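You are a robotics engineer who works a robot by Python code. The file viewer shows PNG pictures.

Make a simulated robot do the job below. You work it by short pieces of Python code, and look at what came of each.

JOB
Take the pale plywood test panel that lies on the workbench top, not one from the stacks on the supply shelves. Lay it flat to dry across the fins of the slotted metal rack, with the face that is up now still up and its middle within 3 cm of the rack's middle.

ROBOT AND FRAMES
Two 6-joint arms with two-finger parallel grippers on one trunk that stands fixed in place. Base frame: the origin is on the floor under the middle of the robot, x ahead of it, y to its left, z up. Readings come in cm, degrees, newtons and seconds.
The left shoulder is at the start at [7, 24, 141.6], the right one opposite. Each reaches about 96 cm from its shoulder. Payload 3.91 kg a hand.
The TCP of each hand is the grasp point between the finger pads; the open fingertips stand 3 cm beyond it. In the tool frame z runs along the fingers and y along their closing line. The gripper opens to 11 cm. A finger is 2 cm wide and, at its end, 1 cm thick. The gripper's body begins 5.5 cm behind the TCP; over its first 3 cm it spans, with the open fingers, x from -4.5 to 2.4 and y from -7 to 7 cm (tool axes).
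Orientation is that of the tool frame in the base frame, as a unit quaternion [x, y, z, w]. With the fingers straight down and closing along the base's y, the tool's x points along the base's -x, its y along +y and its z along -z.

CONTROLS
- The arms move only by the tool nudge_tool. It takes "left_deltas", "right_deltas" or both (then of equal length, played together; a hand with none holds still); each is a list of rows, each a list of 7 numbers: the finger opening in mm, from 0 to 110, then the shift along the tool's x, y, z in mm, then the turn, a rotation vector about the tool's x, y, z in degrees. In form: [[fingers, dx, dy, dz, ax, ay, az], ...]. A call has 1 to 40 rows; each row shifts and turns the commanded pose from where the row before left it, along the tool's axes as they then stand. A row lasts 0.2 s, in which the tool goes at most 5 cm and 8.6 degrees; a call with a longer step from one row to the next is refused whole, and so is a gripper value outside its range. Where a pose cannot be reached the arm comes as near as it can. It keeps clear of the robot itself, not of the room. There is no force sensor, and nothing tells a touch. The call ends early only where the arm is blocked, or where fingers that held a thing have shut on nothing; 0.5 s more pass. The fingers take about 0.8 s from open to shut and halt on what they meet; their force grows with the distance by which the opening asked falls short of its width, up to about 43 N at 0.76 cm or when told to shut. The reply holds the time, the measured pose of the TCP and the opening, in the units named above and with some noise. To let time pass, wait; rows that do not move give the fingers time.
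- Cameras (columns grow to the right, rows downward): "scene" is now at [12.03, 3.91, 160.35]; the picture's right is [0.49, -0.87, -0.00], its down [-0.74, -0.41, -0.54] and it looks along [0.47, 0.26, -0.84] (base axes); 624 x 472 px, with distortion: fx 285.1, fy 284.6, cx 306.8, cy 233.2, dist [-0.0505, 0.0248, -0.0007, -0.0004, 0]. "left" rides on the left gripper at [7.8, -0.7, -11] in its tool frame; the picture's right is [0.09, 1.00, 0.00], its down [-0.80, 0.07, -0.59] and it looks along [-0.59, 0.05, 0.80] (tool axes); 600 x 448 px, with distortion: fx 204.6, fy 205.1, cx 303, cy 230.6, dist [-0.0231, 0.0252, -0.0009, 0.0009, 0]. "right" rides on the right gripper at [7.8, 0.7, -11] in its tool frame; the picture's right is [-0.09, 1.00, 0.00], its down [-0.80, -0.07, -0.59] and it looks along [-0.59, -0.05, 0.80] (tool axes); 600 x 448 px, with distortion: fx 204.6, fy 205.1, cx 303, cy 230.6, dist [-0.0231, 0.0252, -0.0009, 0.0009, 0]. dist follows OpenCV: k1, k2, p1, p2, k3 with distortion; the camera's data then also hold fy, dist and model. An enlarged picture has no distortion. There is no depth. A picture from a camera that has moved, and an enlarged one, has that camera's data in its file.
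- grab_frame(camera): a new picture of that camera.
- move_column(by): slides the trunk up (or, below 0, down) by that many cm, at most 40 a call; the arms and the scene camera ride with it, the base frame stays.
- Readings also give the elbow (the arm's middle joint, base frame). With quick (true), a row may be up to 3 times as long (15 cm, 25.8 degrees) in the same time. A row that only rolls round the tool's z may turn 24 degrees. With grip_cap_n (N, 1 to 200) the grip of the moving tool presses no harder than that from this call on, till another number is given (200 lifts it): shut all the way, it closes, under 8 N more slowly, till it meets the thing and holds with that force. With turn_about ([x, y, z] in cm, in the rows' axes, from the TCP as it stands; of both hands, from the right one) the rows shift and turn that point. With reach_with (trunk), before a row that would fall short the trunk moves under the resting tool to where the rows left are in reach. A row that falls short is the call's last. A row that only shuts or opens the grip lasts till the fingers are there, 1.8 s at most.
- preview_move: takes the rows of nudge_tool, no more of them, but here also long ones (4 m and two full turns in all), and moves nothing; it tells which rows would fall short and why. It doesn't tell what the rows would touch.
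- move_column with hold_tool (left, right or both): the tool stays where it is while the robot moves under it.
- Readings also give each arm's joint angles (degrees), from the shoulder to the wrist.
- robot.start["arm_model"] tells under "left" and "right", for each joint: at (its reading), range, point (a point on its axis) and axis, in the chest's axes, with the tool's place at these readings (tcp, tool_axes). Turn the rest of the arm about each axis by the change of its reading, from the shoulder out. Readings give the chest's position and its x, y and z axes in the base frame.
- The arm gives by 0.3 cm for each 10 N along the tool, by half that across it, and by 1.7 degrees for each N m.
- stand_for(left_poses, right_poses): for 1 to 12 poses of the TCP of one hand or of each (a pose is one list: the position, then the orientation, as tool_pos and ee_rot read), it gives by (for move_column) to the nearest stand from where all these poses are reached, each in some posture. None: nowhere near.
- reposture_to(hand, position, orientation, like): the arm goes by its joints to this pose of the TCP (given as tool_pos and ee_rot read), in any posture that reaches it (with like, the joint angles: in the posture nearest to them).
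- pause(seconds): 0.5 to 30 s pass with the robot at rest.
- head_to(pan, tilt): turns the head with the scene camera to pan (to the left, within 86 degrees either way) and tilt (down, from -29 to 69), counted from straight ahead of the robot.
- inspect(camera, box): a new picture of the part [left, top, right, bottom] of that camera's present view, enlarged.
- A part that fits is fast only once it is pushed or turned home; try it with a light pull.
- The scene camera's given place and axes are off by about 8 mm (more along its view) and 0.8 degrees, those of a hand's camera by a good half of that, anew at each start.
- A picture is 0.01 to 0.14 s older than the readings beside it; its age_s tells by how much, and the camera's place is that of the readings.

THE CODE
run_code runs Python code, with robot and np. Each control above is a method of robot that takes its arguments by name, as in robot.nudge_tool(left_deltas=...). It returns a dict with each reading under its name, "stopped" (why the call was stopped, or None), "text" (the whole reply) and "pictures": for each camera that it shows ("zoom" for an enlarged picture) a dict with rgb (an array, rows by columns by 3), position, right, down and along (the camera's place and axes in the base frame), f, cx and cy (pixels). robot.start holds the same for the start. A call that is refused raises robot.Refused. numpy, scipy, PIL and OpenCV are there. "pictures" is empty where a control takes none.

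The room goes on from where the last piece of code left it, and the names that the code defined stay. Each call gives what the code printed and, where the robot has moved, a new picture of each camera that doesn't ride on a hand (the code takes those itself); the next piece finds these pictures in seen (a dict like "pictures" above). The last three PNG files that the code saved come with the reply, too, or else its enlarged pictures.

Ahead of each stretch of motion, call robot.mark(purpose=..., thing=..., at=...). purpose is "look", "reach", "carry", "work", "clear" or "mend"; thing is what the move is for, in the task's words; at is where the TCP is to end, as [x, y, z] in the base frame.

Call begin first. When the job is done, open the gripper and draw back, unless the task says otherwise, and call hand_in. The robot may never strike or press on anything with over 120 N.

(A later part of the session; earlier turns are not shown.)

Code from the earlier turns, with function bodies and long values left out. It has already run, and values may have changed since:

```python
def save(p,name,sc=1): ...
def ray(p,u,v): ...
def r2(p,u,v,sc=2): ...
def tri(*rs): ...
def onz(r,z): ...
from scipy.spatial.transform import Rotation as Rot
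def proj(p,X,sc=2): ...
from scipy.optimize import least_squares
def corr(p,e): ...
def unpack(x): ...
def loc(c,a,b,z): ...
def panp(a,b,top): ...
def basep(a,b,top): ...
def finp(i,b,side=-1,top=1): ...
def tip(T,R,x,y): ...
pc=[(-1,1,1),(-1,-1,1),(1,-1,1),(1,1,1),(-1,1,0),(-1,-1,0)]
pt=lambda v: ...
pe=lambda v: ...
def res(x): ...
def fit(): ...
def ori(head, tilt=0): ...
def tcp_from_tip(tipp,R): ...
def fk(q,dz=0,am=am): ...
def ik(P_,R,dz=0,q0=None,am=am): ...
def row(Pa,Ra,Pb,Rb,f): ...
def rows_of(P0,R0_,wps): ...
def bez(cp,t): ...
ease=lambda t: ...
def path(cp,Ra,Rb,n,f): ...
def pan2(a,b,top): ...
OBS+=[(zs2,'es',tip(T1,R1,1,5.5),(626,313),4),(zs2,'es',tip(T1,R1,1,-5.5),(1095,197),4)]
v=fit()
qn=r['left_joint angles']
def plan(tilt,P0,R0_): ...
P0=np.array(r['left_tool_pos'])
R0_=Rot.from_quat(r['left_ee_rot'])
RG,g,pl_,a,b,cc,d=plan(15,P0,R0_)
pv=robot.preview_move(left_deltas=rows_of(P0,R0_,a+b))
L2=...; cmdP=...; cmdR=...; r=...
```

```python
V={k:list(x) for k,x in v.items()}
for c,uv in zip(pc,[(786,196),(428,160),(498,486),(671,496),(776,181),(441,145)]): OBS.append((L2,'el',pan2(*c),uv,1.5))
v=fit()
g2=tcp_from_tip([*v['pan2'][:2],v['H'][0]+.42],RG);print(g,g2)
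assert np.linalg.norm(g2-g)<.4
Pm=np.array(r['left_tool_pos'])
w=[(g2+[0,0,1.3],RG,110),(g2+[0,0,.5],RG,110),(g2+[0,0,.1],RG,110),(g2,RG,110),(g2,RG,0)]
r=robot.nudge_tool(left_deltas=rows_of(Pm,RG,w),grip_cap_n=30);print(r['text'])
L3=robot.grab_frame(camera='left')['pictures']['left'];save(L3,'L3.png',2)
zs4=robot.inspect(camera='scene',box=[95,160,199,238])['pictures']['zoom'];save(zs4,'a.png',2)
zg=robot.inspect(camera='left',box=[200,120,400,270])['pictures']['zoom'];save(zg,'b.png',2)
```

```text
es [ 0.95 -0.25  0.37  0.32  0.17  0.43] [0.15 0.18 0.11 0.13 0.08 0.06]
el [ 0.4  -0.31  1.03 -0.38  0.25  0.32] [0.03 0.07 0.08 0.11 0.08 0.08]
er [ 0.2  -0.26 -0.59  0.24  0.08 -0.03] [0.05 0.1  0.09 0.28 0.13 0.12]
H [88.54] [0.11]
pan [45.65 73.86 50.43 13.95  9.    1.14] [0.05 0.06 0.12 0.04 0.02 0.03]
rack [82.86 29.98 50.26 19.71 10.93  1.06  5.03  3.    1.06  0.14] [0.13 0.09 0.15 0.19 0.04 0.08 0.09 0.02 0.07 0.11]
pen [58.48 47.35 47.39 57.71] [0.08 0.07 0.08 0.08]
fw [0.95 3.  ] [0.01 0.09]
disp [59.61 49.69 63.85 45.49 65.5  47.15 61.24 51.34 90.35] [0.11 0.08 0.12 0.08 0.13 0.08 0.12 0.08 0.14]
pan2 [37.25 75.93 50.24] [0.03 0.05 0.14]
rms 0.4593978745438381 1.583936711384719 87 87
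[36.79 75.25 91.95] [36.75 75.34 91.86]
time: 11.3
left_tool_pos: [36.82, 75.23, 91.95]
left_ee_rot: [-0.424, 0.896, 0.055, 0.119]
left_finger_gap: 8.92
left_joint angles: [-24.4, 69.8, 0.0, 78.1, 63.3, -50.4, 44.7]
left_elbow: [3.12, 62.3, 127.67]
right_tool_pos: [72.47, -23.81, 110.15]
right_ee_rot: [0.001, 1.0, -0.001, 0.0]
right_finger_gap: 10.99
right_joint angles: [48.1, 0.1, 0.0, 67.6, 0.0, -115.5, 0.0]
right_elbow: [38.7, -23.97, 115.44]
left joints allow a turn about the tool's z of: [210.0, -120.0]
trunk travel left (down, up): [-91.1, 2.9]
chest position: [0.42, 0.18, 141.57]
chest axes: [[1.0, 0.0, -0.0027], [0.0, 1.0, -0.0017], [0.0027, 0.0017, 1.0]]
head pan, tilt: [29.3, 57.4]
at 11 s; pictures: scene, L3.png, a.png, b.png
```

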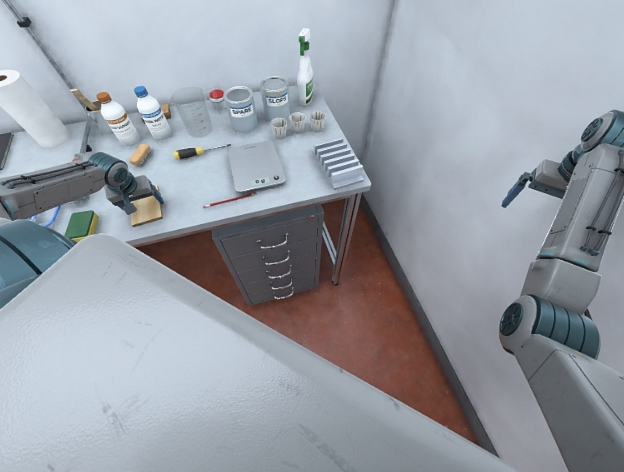

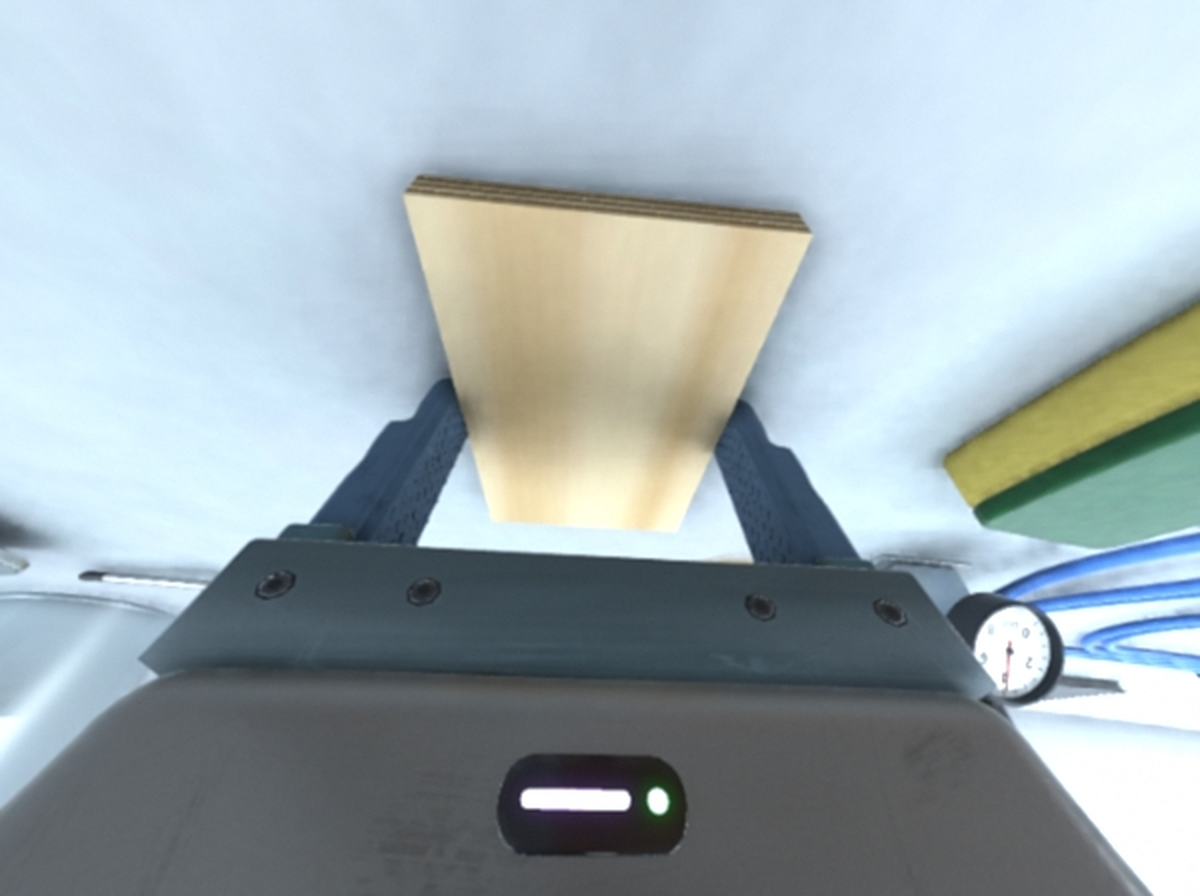

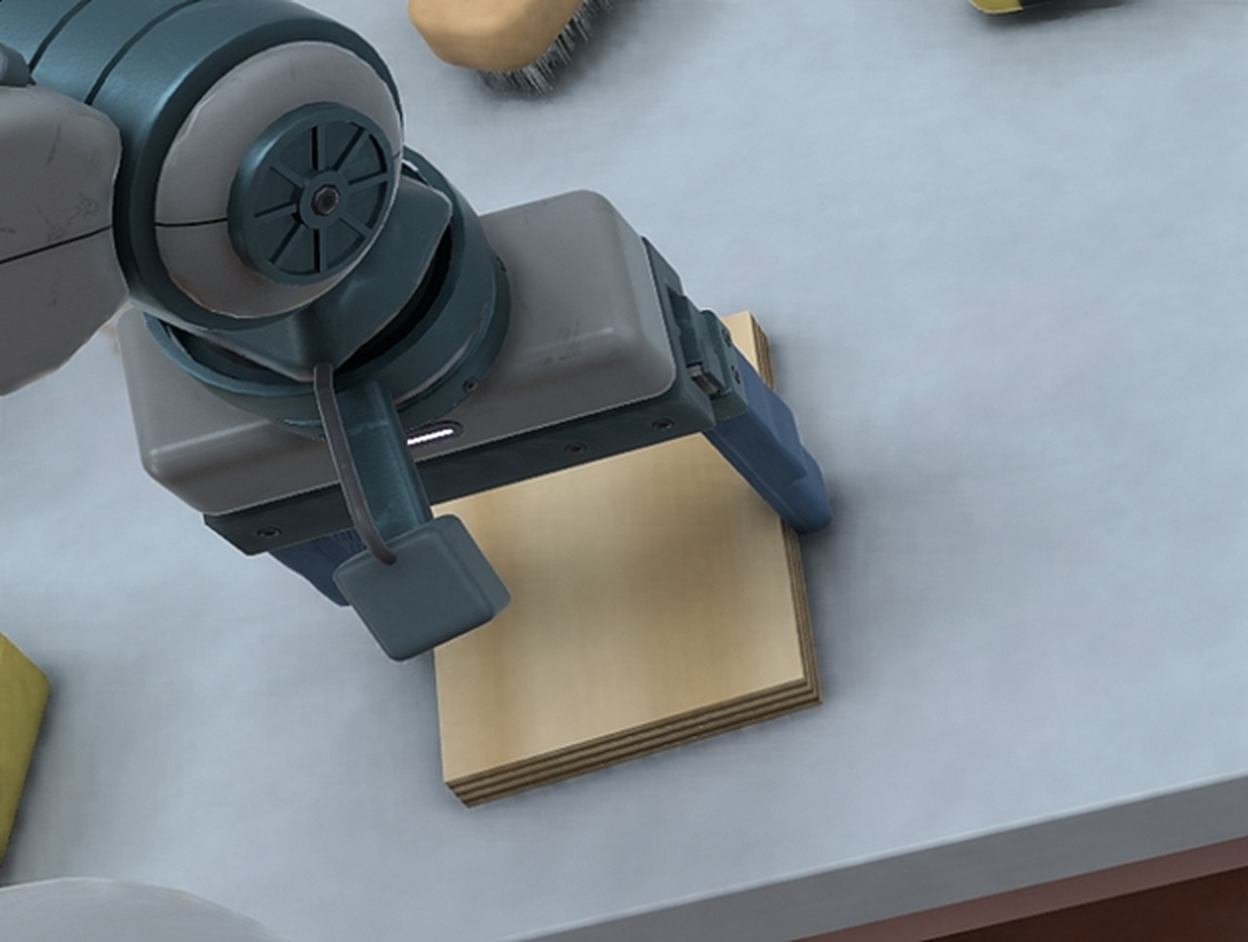

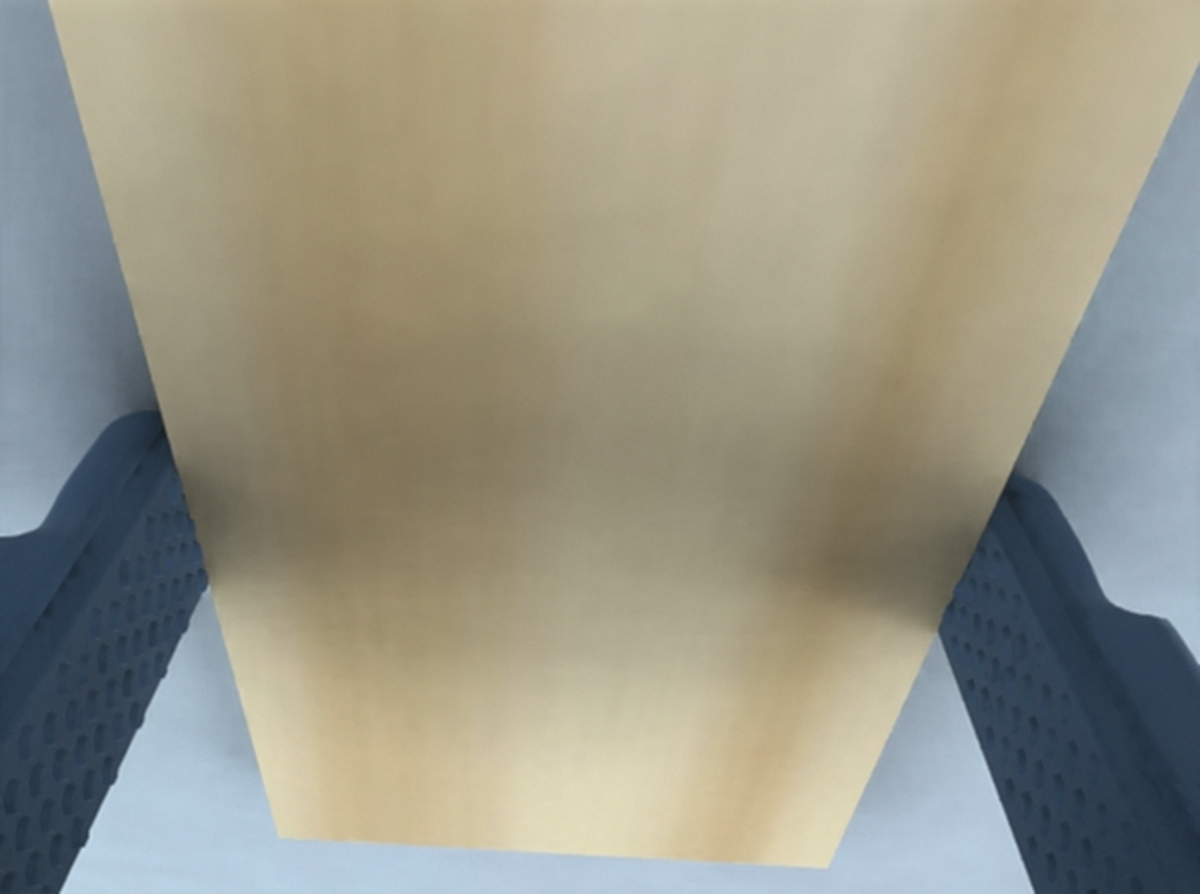

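```python
Pg=np.array(r['left_tool_pos']);Rg=Rot.from_quat(r['left_ee_rot'])
rc=loc(v['rack'],v['rack'][9],0,0)
pl_=Pg+[rc[0]-v['pan2'][0],rc[1]-v['pan2'][1],v['rack'][6]];print(pl_)
cc=path([Pg,Pg+[1.5,-1.5,7],Pg*.7+pl_*.3+[3,2,8],pl_+[0,0,7],pl_+[0,0,2]],Rg,Rg,22,0)
q=r['left_joint angles'];ok=True
for P_,R_,f in cc:
    q,e=ik(P_,R_,0,q);dd=np.linalg.norm((P_-pl_)[:2]);print(P_,round(P_[2]-Pg[2],1),round(dd,1),q.round(),round(e,2))
    ok&=e<.05 and (dd>13 or P_[2]-pl_[2]>1.9)
rows=rows_of(Pg,Rg,cc)
pv=robot.preview_move(left_deltas=rows);print(pv['text'],ok)
if ok and 'fall short' not in pv['text']:
    robot.mark(purpose='carry',thing='pale plywood test panel',at=[float(x) for x in pl_])
    r=robot.nudge_tool(left_deltas=rows);print(r['text'])
    L4=robot.grab_frame(camera='left')['pictures']['left'];save(L4,'L4.png',2)
    zr3=robot.inspect(camera='scene',box=[288,126,392,204])['pictures']['zoom'];save(zr3,'a.png',2)
```

```text
[82.52 29.38 96.98]
[36.92 75.14 92.33] 0.4 64.6 [-23.  69.   0.  78.  63. -52.  44.] 0.0
[37.36 74.76 93.35] 1.4 64.0 [-24.  71.   0.  79.  64. -52.  46.] 0.0
[38.39 73.93 94.65] 2.7 62.7 [-23.  72.   0.  81.  63. -53.  48.] 0.0
[40.03 72.58 95.92] 4.0 60.6 [-20.  71.   0.  83.  61. -57.  49.] 0.0
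[42.16 70.78 97.03] 5.1 57.8 [-15.  68.   0.  85.  58. -63.  50.] 0.0
[44.66 68.58 97.99] 6.0 54.5 [ -8.  64.   0.  86.  53. -70.  50.] 0.0
[47.45 66.05 98.81] 6.9 50.7 [ -1.  58.   0.  87.  47. -77.  50.] 0.0
[50.44 63.25 99.51] 7.6 46.6 [  6.  52.   0.  87.  41. -84.  49.] 0.0
[ 53.57  60.24 100.1 ] 8.1 42.3 [ 12.  46.   0.  87.  34. -89.  47.] 0.0
[ 56.79  57.07 100.59] 8.6 37.8 [ 17.  39.   0.  85.  28. -93.  46.] 0.0
[ 60.03  53.81 100.98] 9.0 33.2 [ 23.  33.   0.  83.  21. -96.  44.] 0.0
[ 63.24  50.51 101.28] 9.3 28.6 [ 27.  27.   0.  80.  15. -97.  43.] 0.0
[ 66.37  47.23 101.49] 9.5 24.1 [ 32.  22.   0.  76.   9. -97.  43.] 0.0
[ 69.37  44.03 101.61] 9.7 19.7 [ 36.  17.   0.  71.   4. -96.  43.] 0.0
[ 72.19  40.98 101.63] 9.7 15.5 [ 40.  13.   0.  65.  -0. -95.  43.] 0.0
[ 74.78  38.14 101.56] 9.6 11.7 [ 44.  10.   0.  59.  -3. -92.  44.] 0.0
[ 77.1   35.56 101.37] 9.4 8.2 [ 47.   7.   0.  52.  -6. -89.  46.] 0.0
[ 79.09  33.32 101.08] 9.1 5.2 [ 51.   5.   0.  45.  -8. -86.  47.] 0.0
[ 80.7   31.49 100.65] 8.7 2.8 [ 55.   3.   0.  38. -10. -82.  49.] 0.0
[ 81.85  30.16 100.08] 8.1 1.0 [ 58.   2.   0.  30. -11. -78.  50.] 0.0
[82.45 29.47 99.37] 7.4 0.1 [ 61.   1.   0.  24. -11. -75.  52.] 0.0
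[82.52 29.38 98.98] 7.0 0.0 [ 61.   1.   0.  22. -11. -73.  52.] 0.0
every row is in reach True
time: 17.0
left_tool_pos: [82.43, 29.3, 98.46]
left_ee_rot: [-0.424, 0.896, 0.055, 0.117]
left_finger_gap: 8.92
left_joint angles: [58.4, 1.1, 0.0, 27.6, -11.2, -76.1, 51.5]
left_elbow: [43.05, 24.83, 122.2]
right_tool_pos: [72.48, -23.97, 110.16]
right_ee_rot: [0.001, 1.0, -0.001, 0.0]
right_finger_gap: 10.99
right_joint angles: [47.8, 0.0, 0.0, 68.3, -0.1, -115.9, 0.0]
right_elbow: [38.72, -24.05, 115.63]
left joints allow a turn about the tool's z of: [220.0, -120.0]
trunk travel left (down, up): [-91.1, 2.9]
chest position: [0.69, -0.04, 141.48]
chest axes: [[1.0, 0.0, -0.0044], [0.0, 1.0, -0.0002], [0.0044, 0.0002, 1.0]]
head pan, tilt: [29.3, 57.4]
at 17 s; pictures: scene, L4.png, a.png
```

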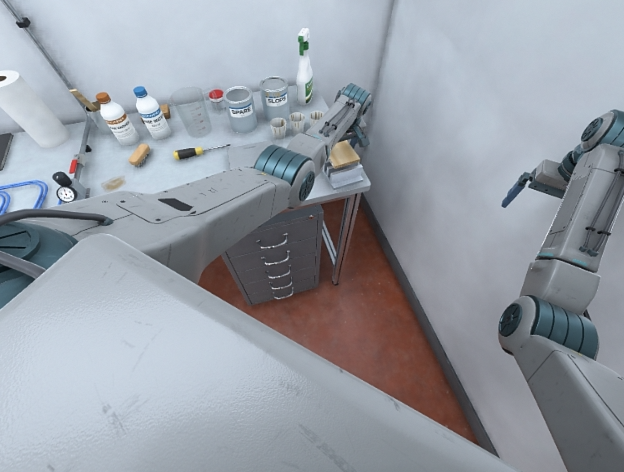

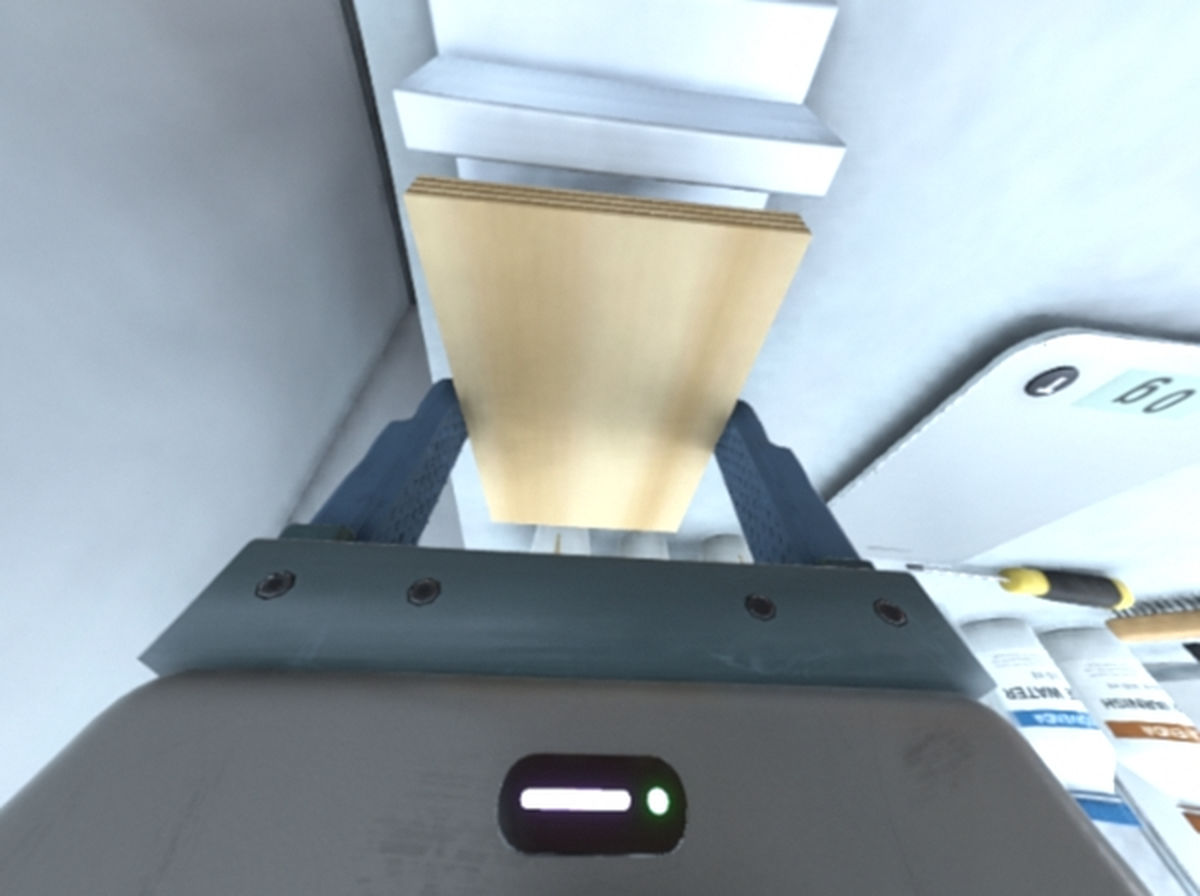

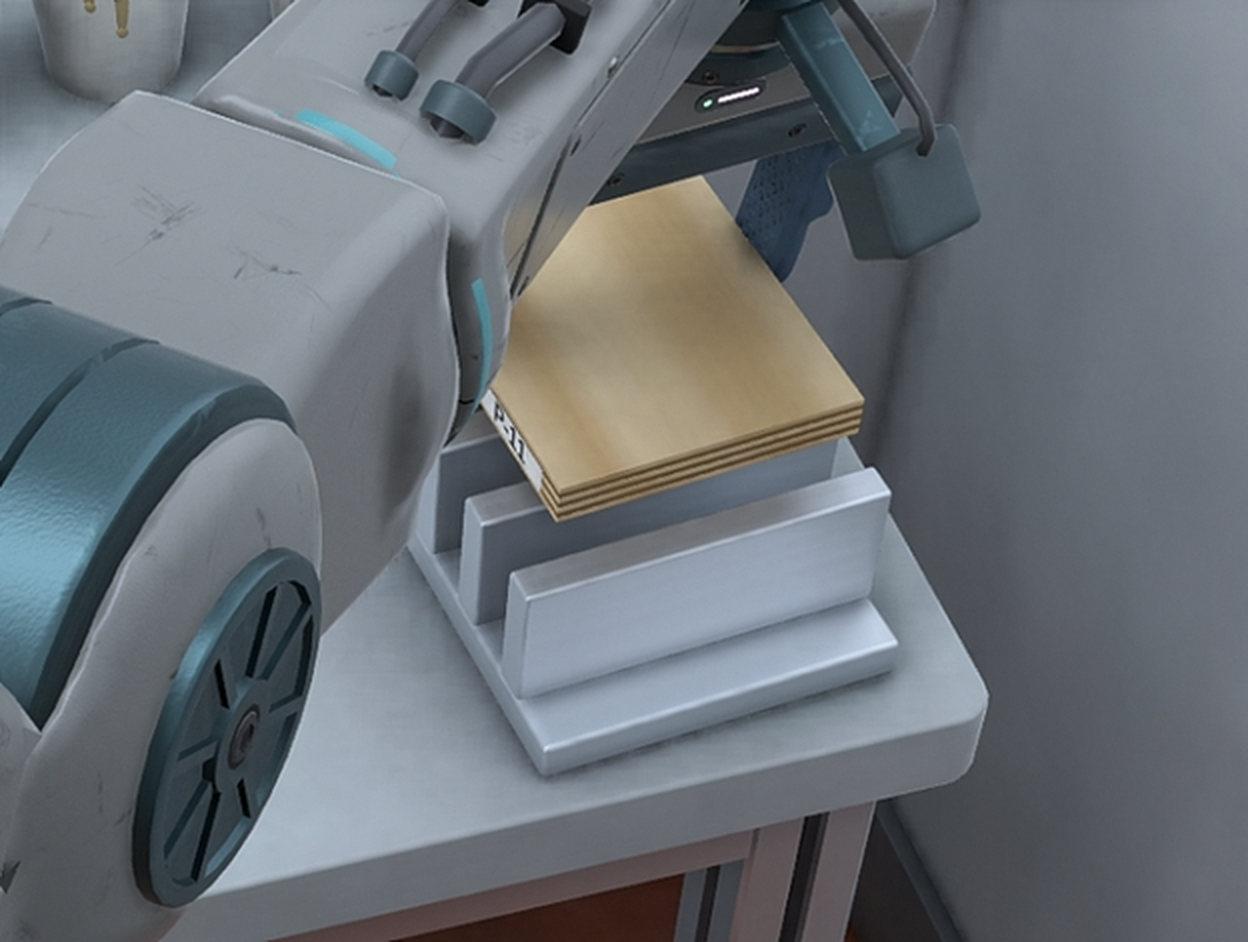

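```python
Lc=corr(L4,v['el'])
pts=[(finp(0,-1,-1),(393,90)),(finp(0,1,-1),(847,147)),(finp(0,-1,1),(406,148)),(finp(0,1,1),(824,196)),(finp(0,-1,-1,0),(439,54)),(finp(0,1,-1,0),(803,105))]
for f,uv in pts: print(proj(Lc,f(v)),uv)
so=least_squares(lambda d:np.concatenate([proj(Lc,f(v)+d)-uv for f,uv in pts]),np.zeros(3));print('rack offset',so.x,np.abs(so.fun).max());dr=so.x
pp=[((-1,1,1),(812,235)),((-1,-1,1),(404,194)),((1,-1,1),(492,521)),((1,1,1),(678,531)),((-1,1,0),(799,213)),((-1,-1,0),(418,176))]
so=least_squares(lambda d:np.concatenate([proj(Lc,pan2(*c)(v)+d)-uv for c,uv in pp]),[45,-46,6.5]);print('panel',so.x+[*v['pan2'][:2],v['H'][0]],np.abs(so.fun).max())
print('fin top',rc[:2]+dr[:2],v['H'][0]+v['rack'][6]+dr[2])
```

```text
[390.93 103.48] (393, 90)
[836.84 157.92] (847, 147)
[405.3  159.16] (406, 148)
[815.38 205.39] (824, 196)
[436.67  69.27] (439, 54)
[795.12 115.5 ] (803, 105)
rack offset [-0.25 -0.12  0.01] 3.3104938544669267
panel [82.85 29.85 95.14] 3.068615853945289
fin top [82.7  29.97] 93.57851670637329
at 17 s; pictures: none, as the robot has not moved
```

```python
Pm=np.array(r['left_tool_pos']);Rm=Rot.from_quat(r['left_ee_rot'])
dl=np.array([-.05,.08,-1.56])
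robot.mark(purpose='carry',thing='pale plywood test panel',at=[float(x) for x in Pm+dl])
r=robot.nudge_tool(left_deltas=rows_of(Pm,Rm,[(Pm+dl*k,Rm,0) for k in (.3,.65,.9,1)]));print(r['text'])
L5=robot.grab_frame(camera='left')['pictures']['left'];save(L5,'L5.png',2)
zr4=robot.inspect(camera='scene',box=[288,126,392,204])['pictures']['zoom'];save(zr4,'a.png',2)
```

```text
time: 18.4
left_tool_pos: [82.47, 29.41, 96.99]
left_ee_rot: [-0.424, 0.896, 0.055, 0.118]
left_finger_gap: 8.92
left_joint angles: [59.7, 1.2, 0.0, 22.6, -11.4, -72.5, 52.2]
left_elbow: [43.27, 24.77, 122.7]
right_tool_pos: [72.46, -23.98, 110.16]
right_ee_rot: [0.001, 1.0, -0.001, 0.0]
right_finger_gap: 10.99
right_joint angles: [47.8, 0.0, 0.0, 68.3, -0.1, -115.9, 0.0]
right_elbow: [38.72, -24.05, 115.63]
left joints allow a turn about the tool's z of: [220.0, -120.0]
trunk travel left (down, up): [-91.1, 2.9]
chest position: [0.67, -0.07, 141.49]
chest axes: [[1.0, 0.0, -0.0042], [0.0, 1.0, 0.0], [0.0042, 0.0, 1.0]]
head pan, tilt: [29.3, 57.4]
at 18 s; pictures: scene, L5.png, a.png
```

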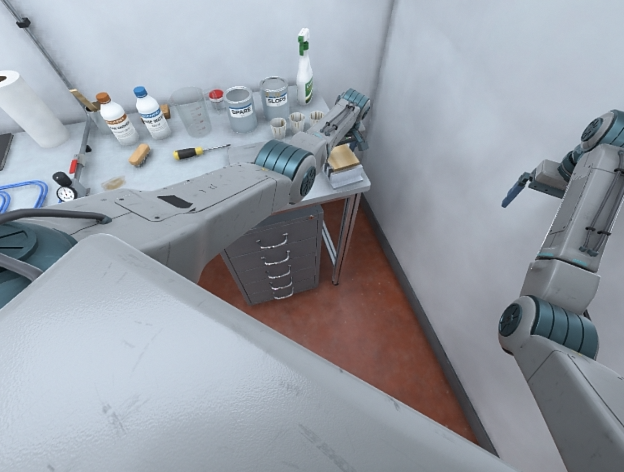

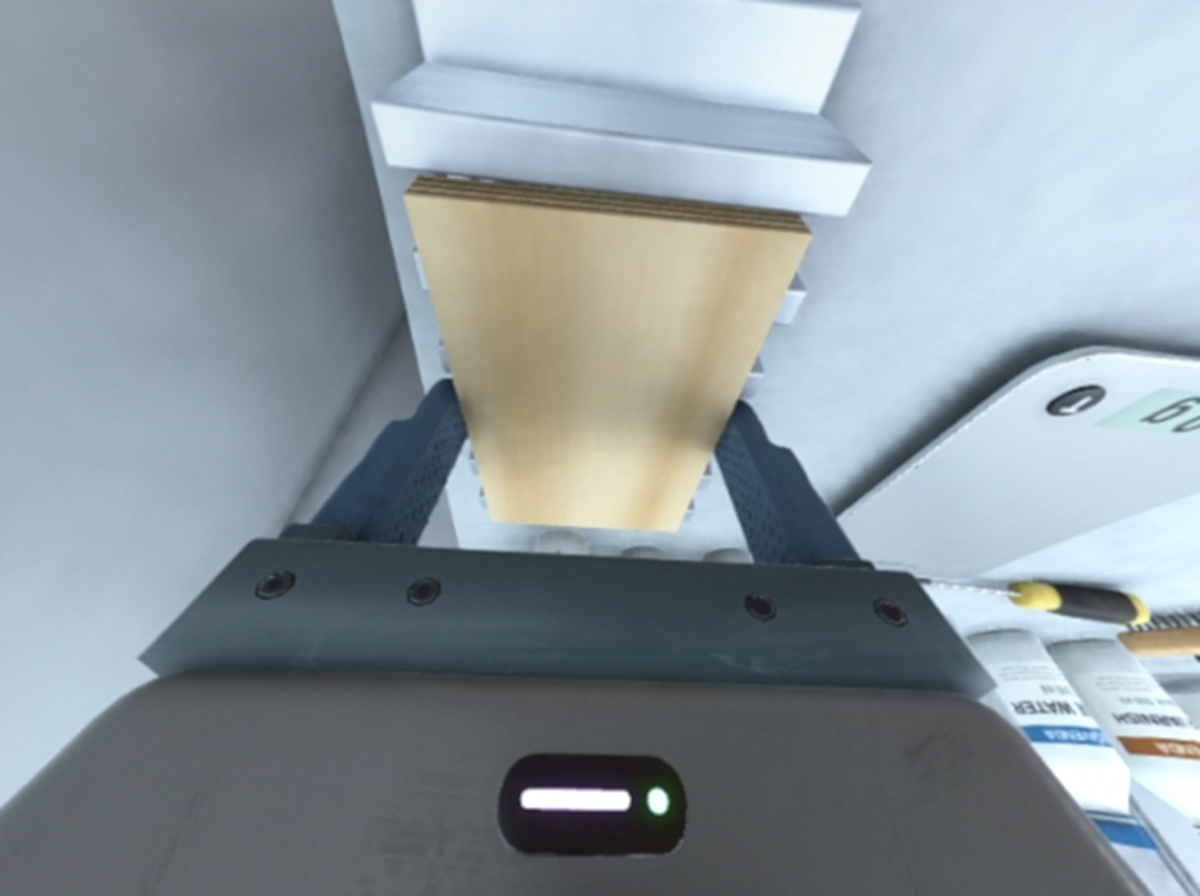

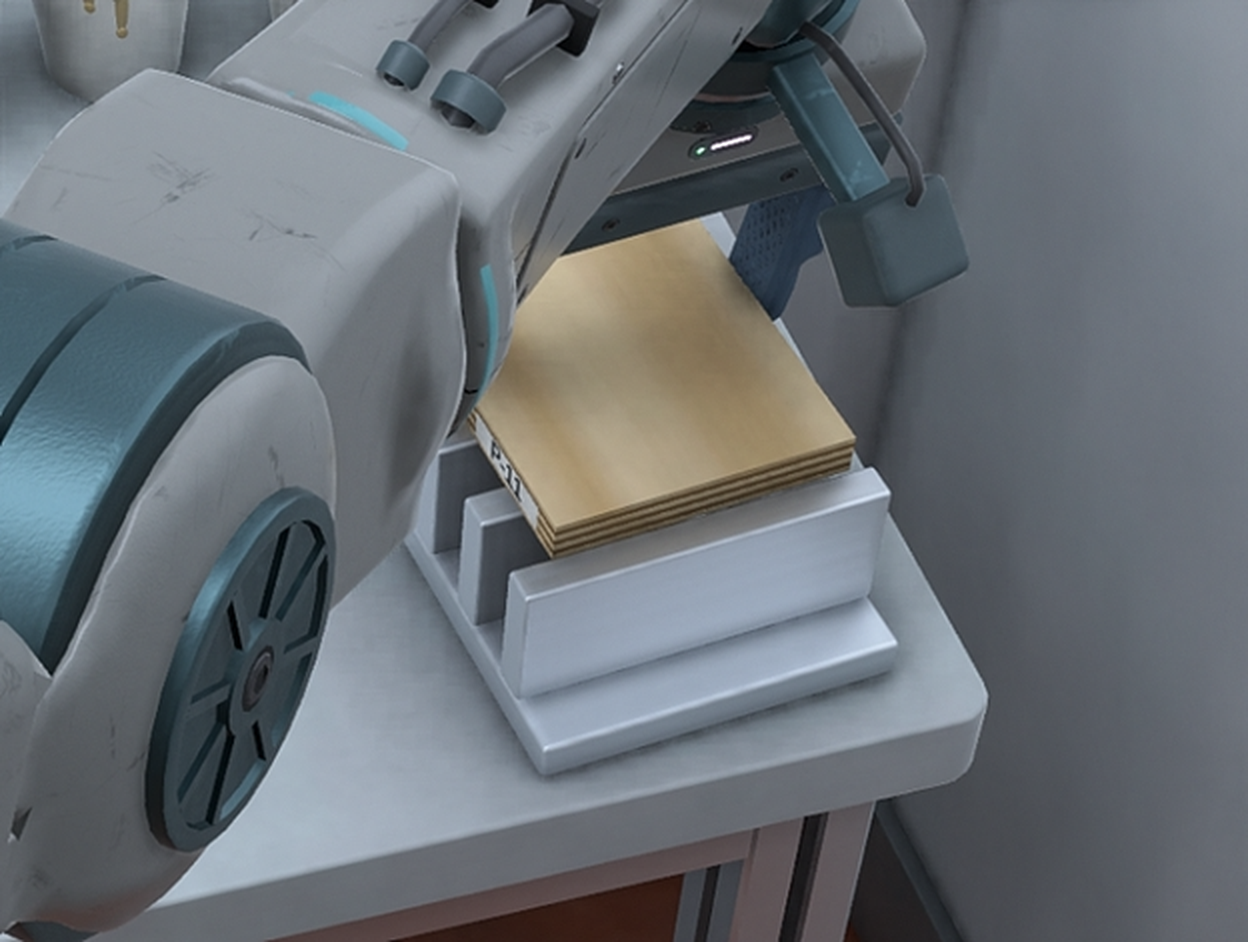

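```python
Pm=np.array(r['left_tool_pos']);Rm=Rot.from_quat(r['left_ee_rot'])
end=Pm+[-4,-2,12]
w=[(Pm,Rm,110)]+path([Pm,Pm+[0,0,6],end],Rm,Rm,7,110)
rows=rows_of(Pm,Rm,w);pv=robot.preview_move(left_deltas=rows);print(pv['text'])
if 'fall short' not in pv['text']:
    robot.mark(purpose='clear',thing='pale plywood test panel',at=[float(x) for x in end])
    r=robot.nudge_tool(left_deltas=rows);print(r['text'])
    L6=robot.inspect(camera='left',box=[170,0,440,202])['pictures']['zoom'];save(L6,'L6.png',2)
    zr5=robot.inspect(camera='scene',box=[288,126,392,204])['pictures']['zoom'];save(zr5,'a.png',2)
    zrr2=robot.inspect(camera='right',box=[500,140,600,240])['pictures']['zoom'];save(zrr2,'b.png',1)
```

```text
every row is in reach
time: 21.6
left_tool_pos: [78.17, 27.32, 108.98]
left_ee_rot: [-0.424, 0.896, 0.056, 0.119]
left_finger_gap: 11.0
left_joint angles: [50.9, -0.5, 0.0, 59.1, -12.2, -99.9, 47.9]
left_elbow: [40.29, 23.32, 117.41]
right_tool_pos: [72.48, -23.99, 110.15]
right_ee_rot: [0.001, 1.0, -0.001, 0.0]
right_finger_gap: 10.99
right_joint angles: [47.9, 0.0, 0.0, 68.2, -0.1, -115.9, 0.0]
right_elbow: [38.72, -24.05, 115.63]
left joints allow a turn about the tool's z of: [220.0, -120.0]
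trunk travel left (down, up): [-91.1, 2.9]
chest position: [0.67, -0.07, 141.48]
chest axes: [[1.0, 0.0, -0.0042], [0.0, 1.0, 0.0], [0.0042, 0.0, 1.0]]
head pan, tilt: [29.3, 57.4]
at 22 s; pictures: scene, L6.png, a.png, b.png
```

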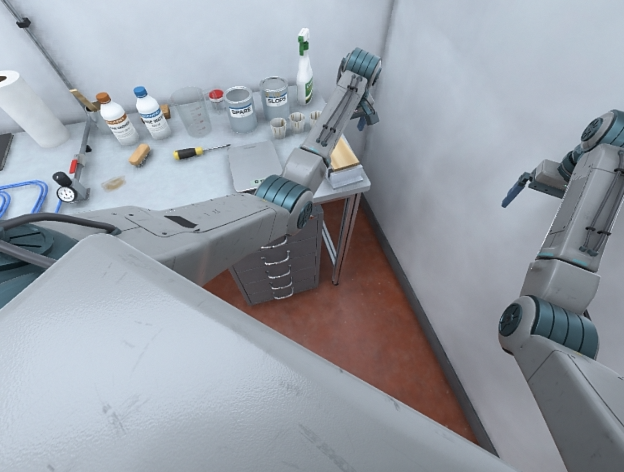

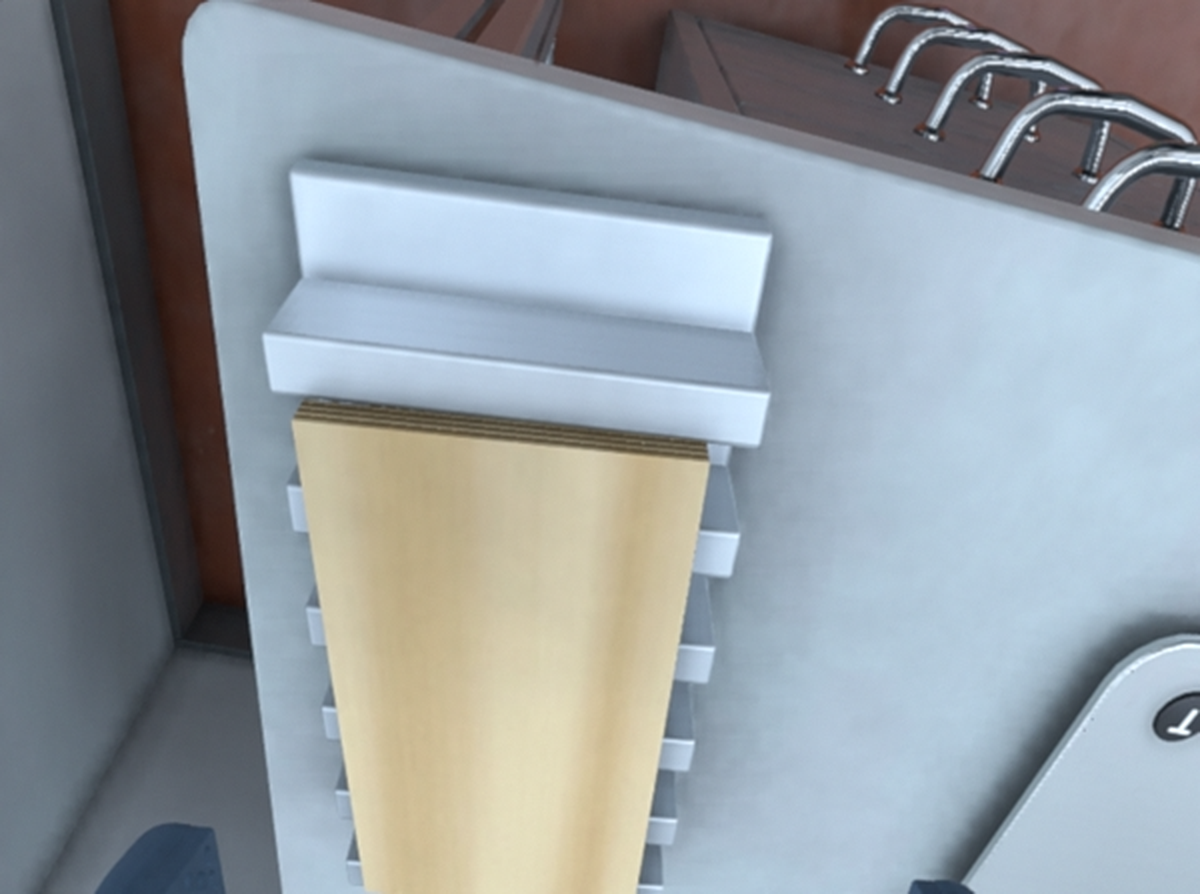

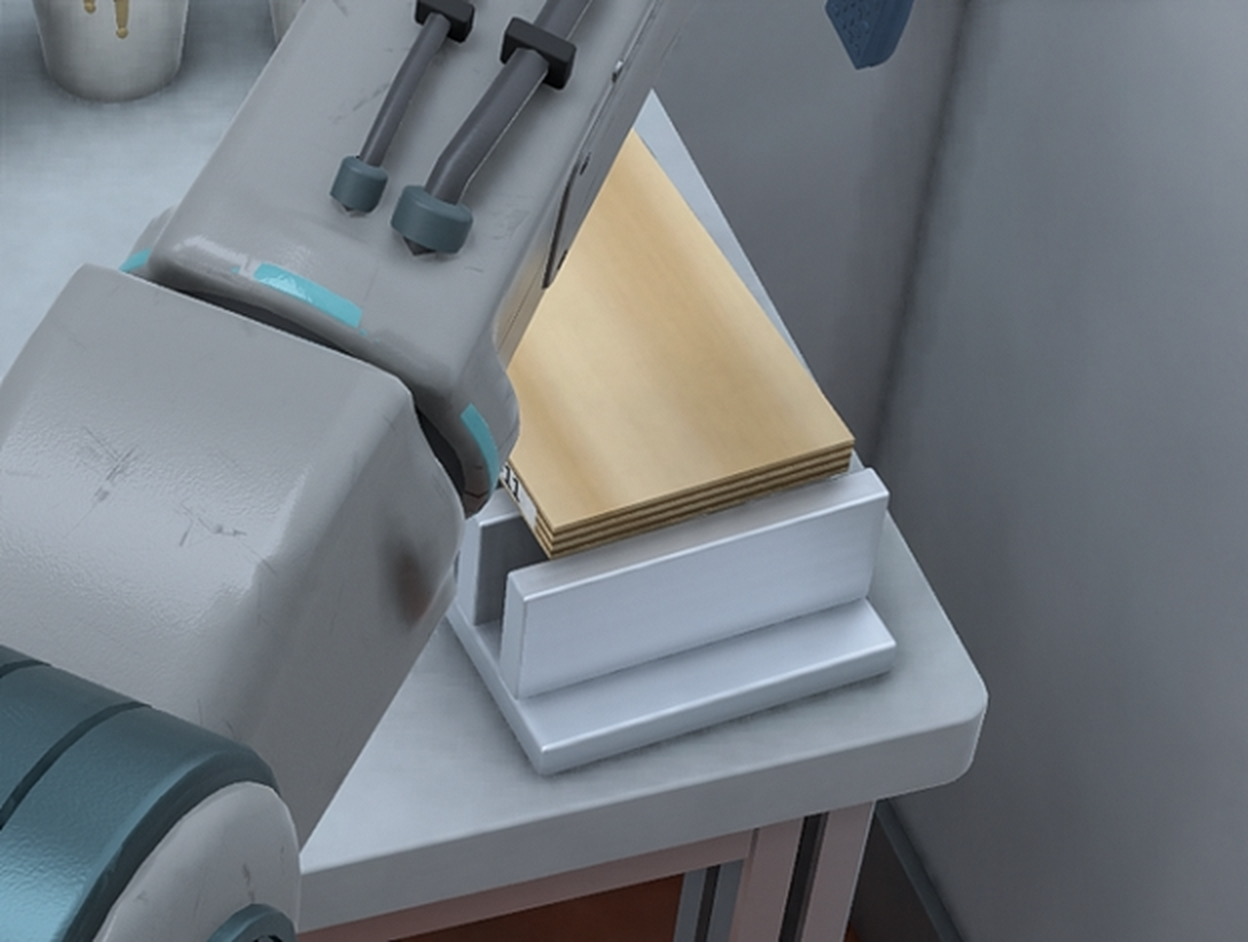

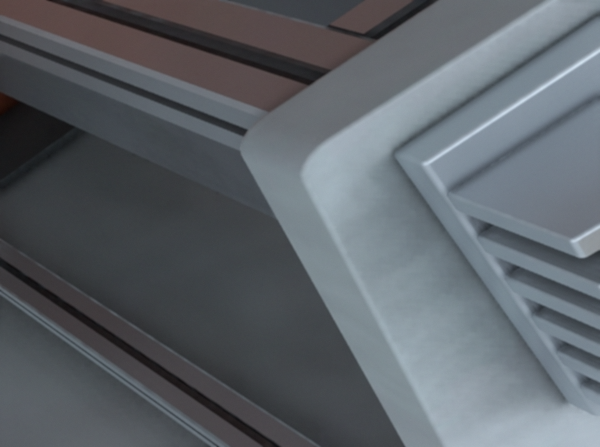

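Request:
hand_in()

```text
Handed in.
```

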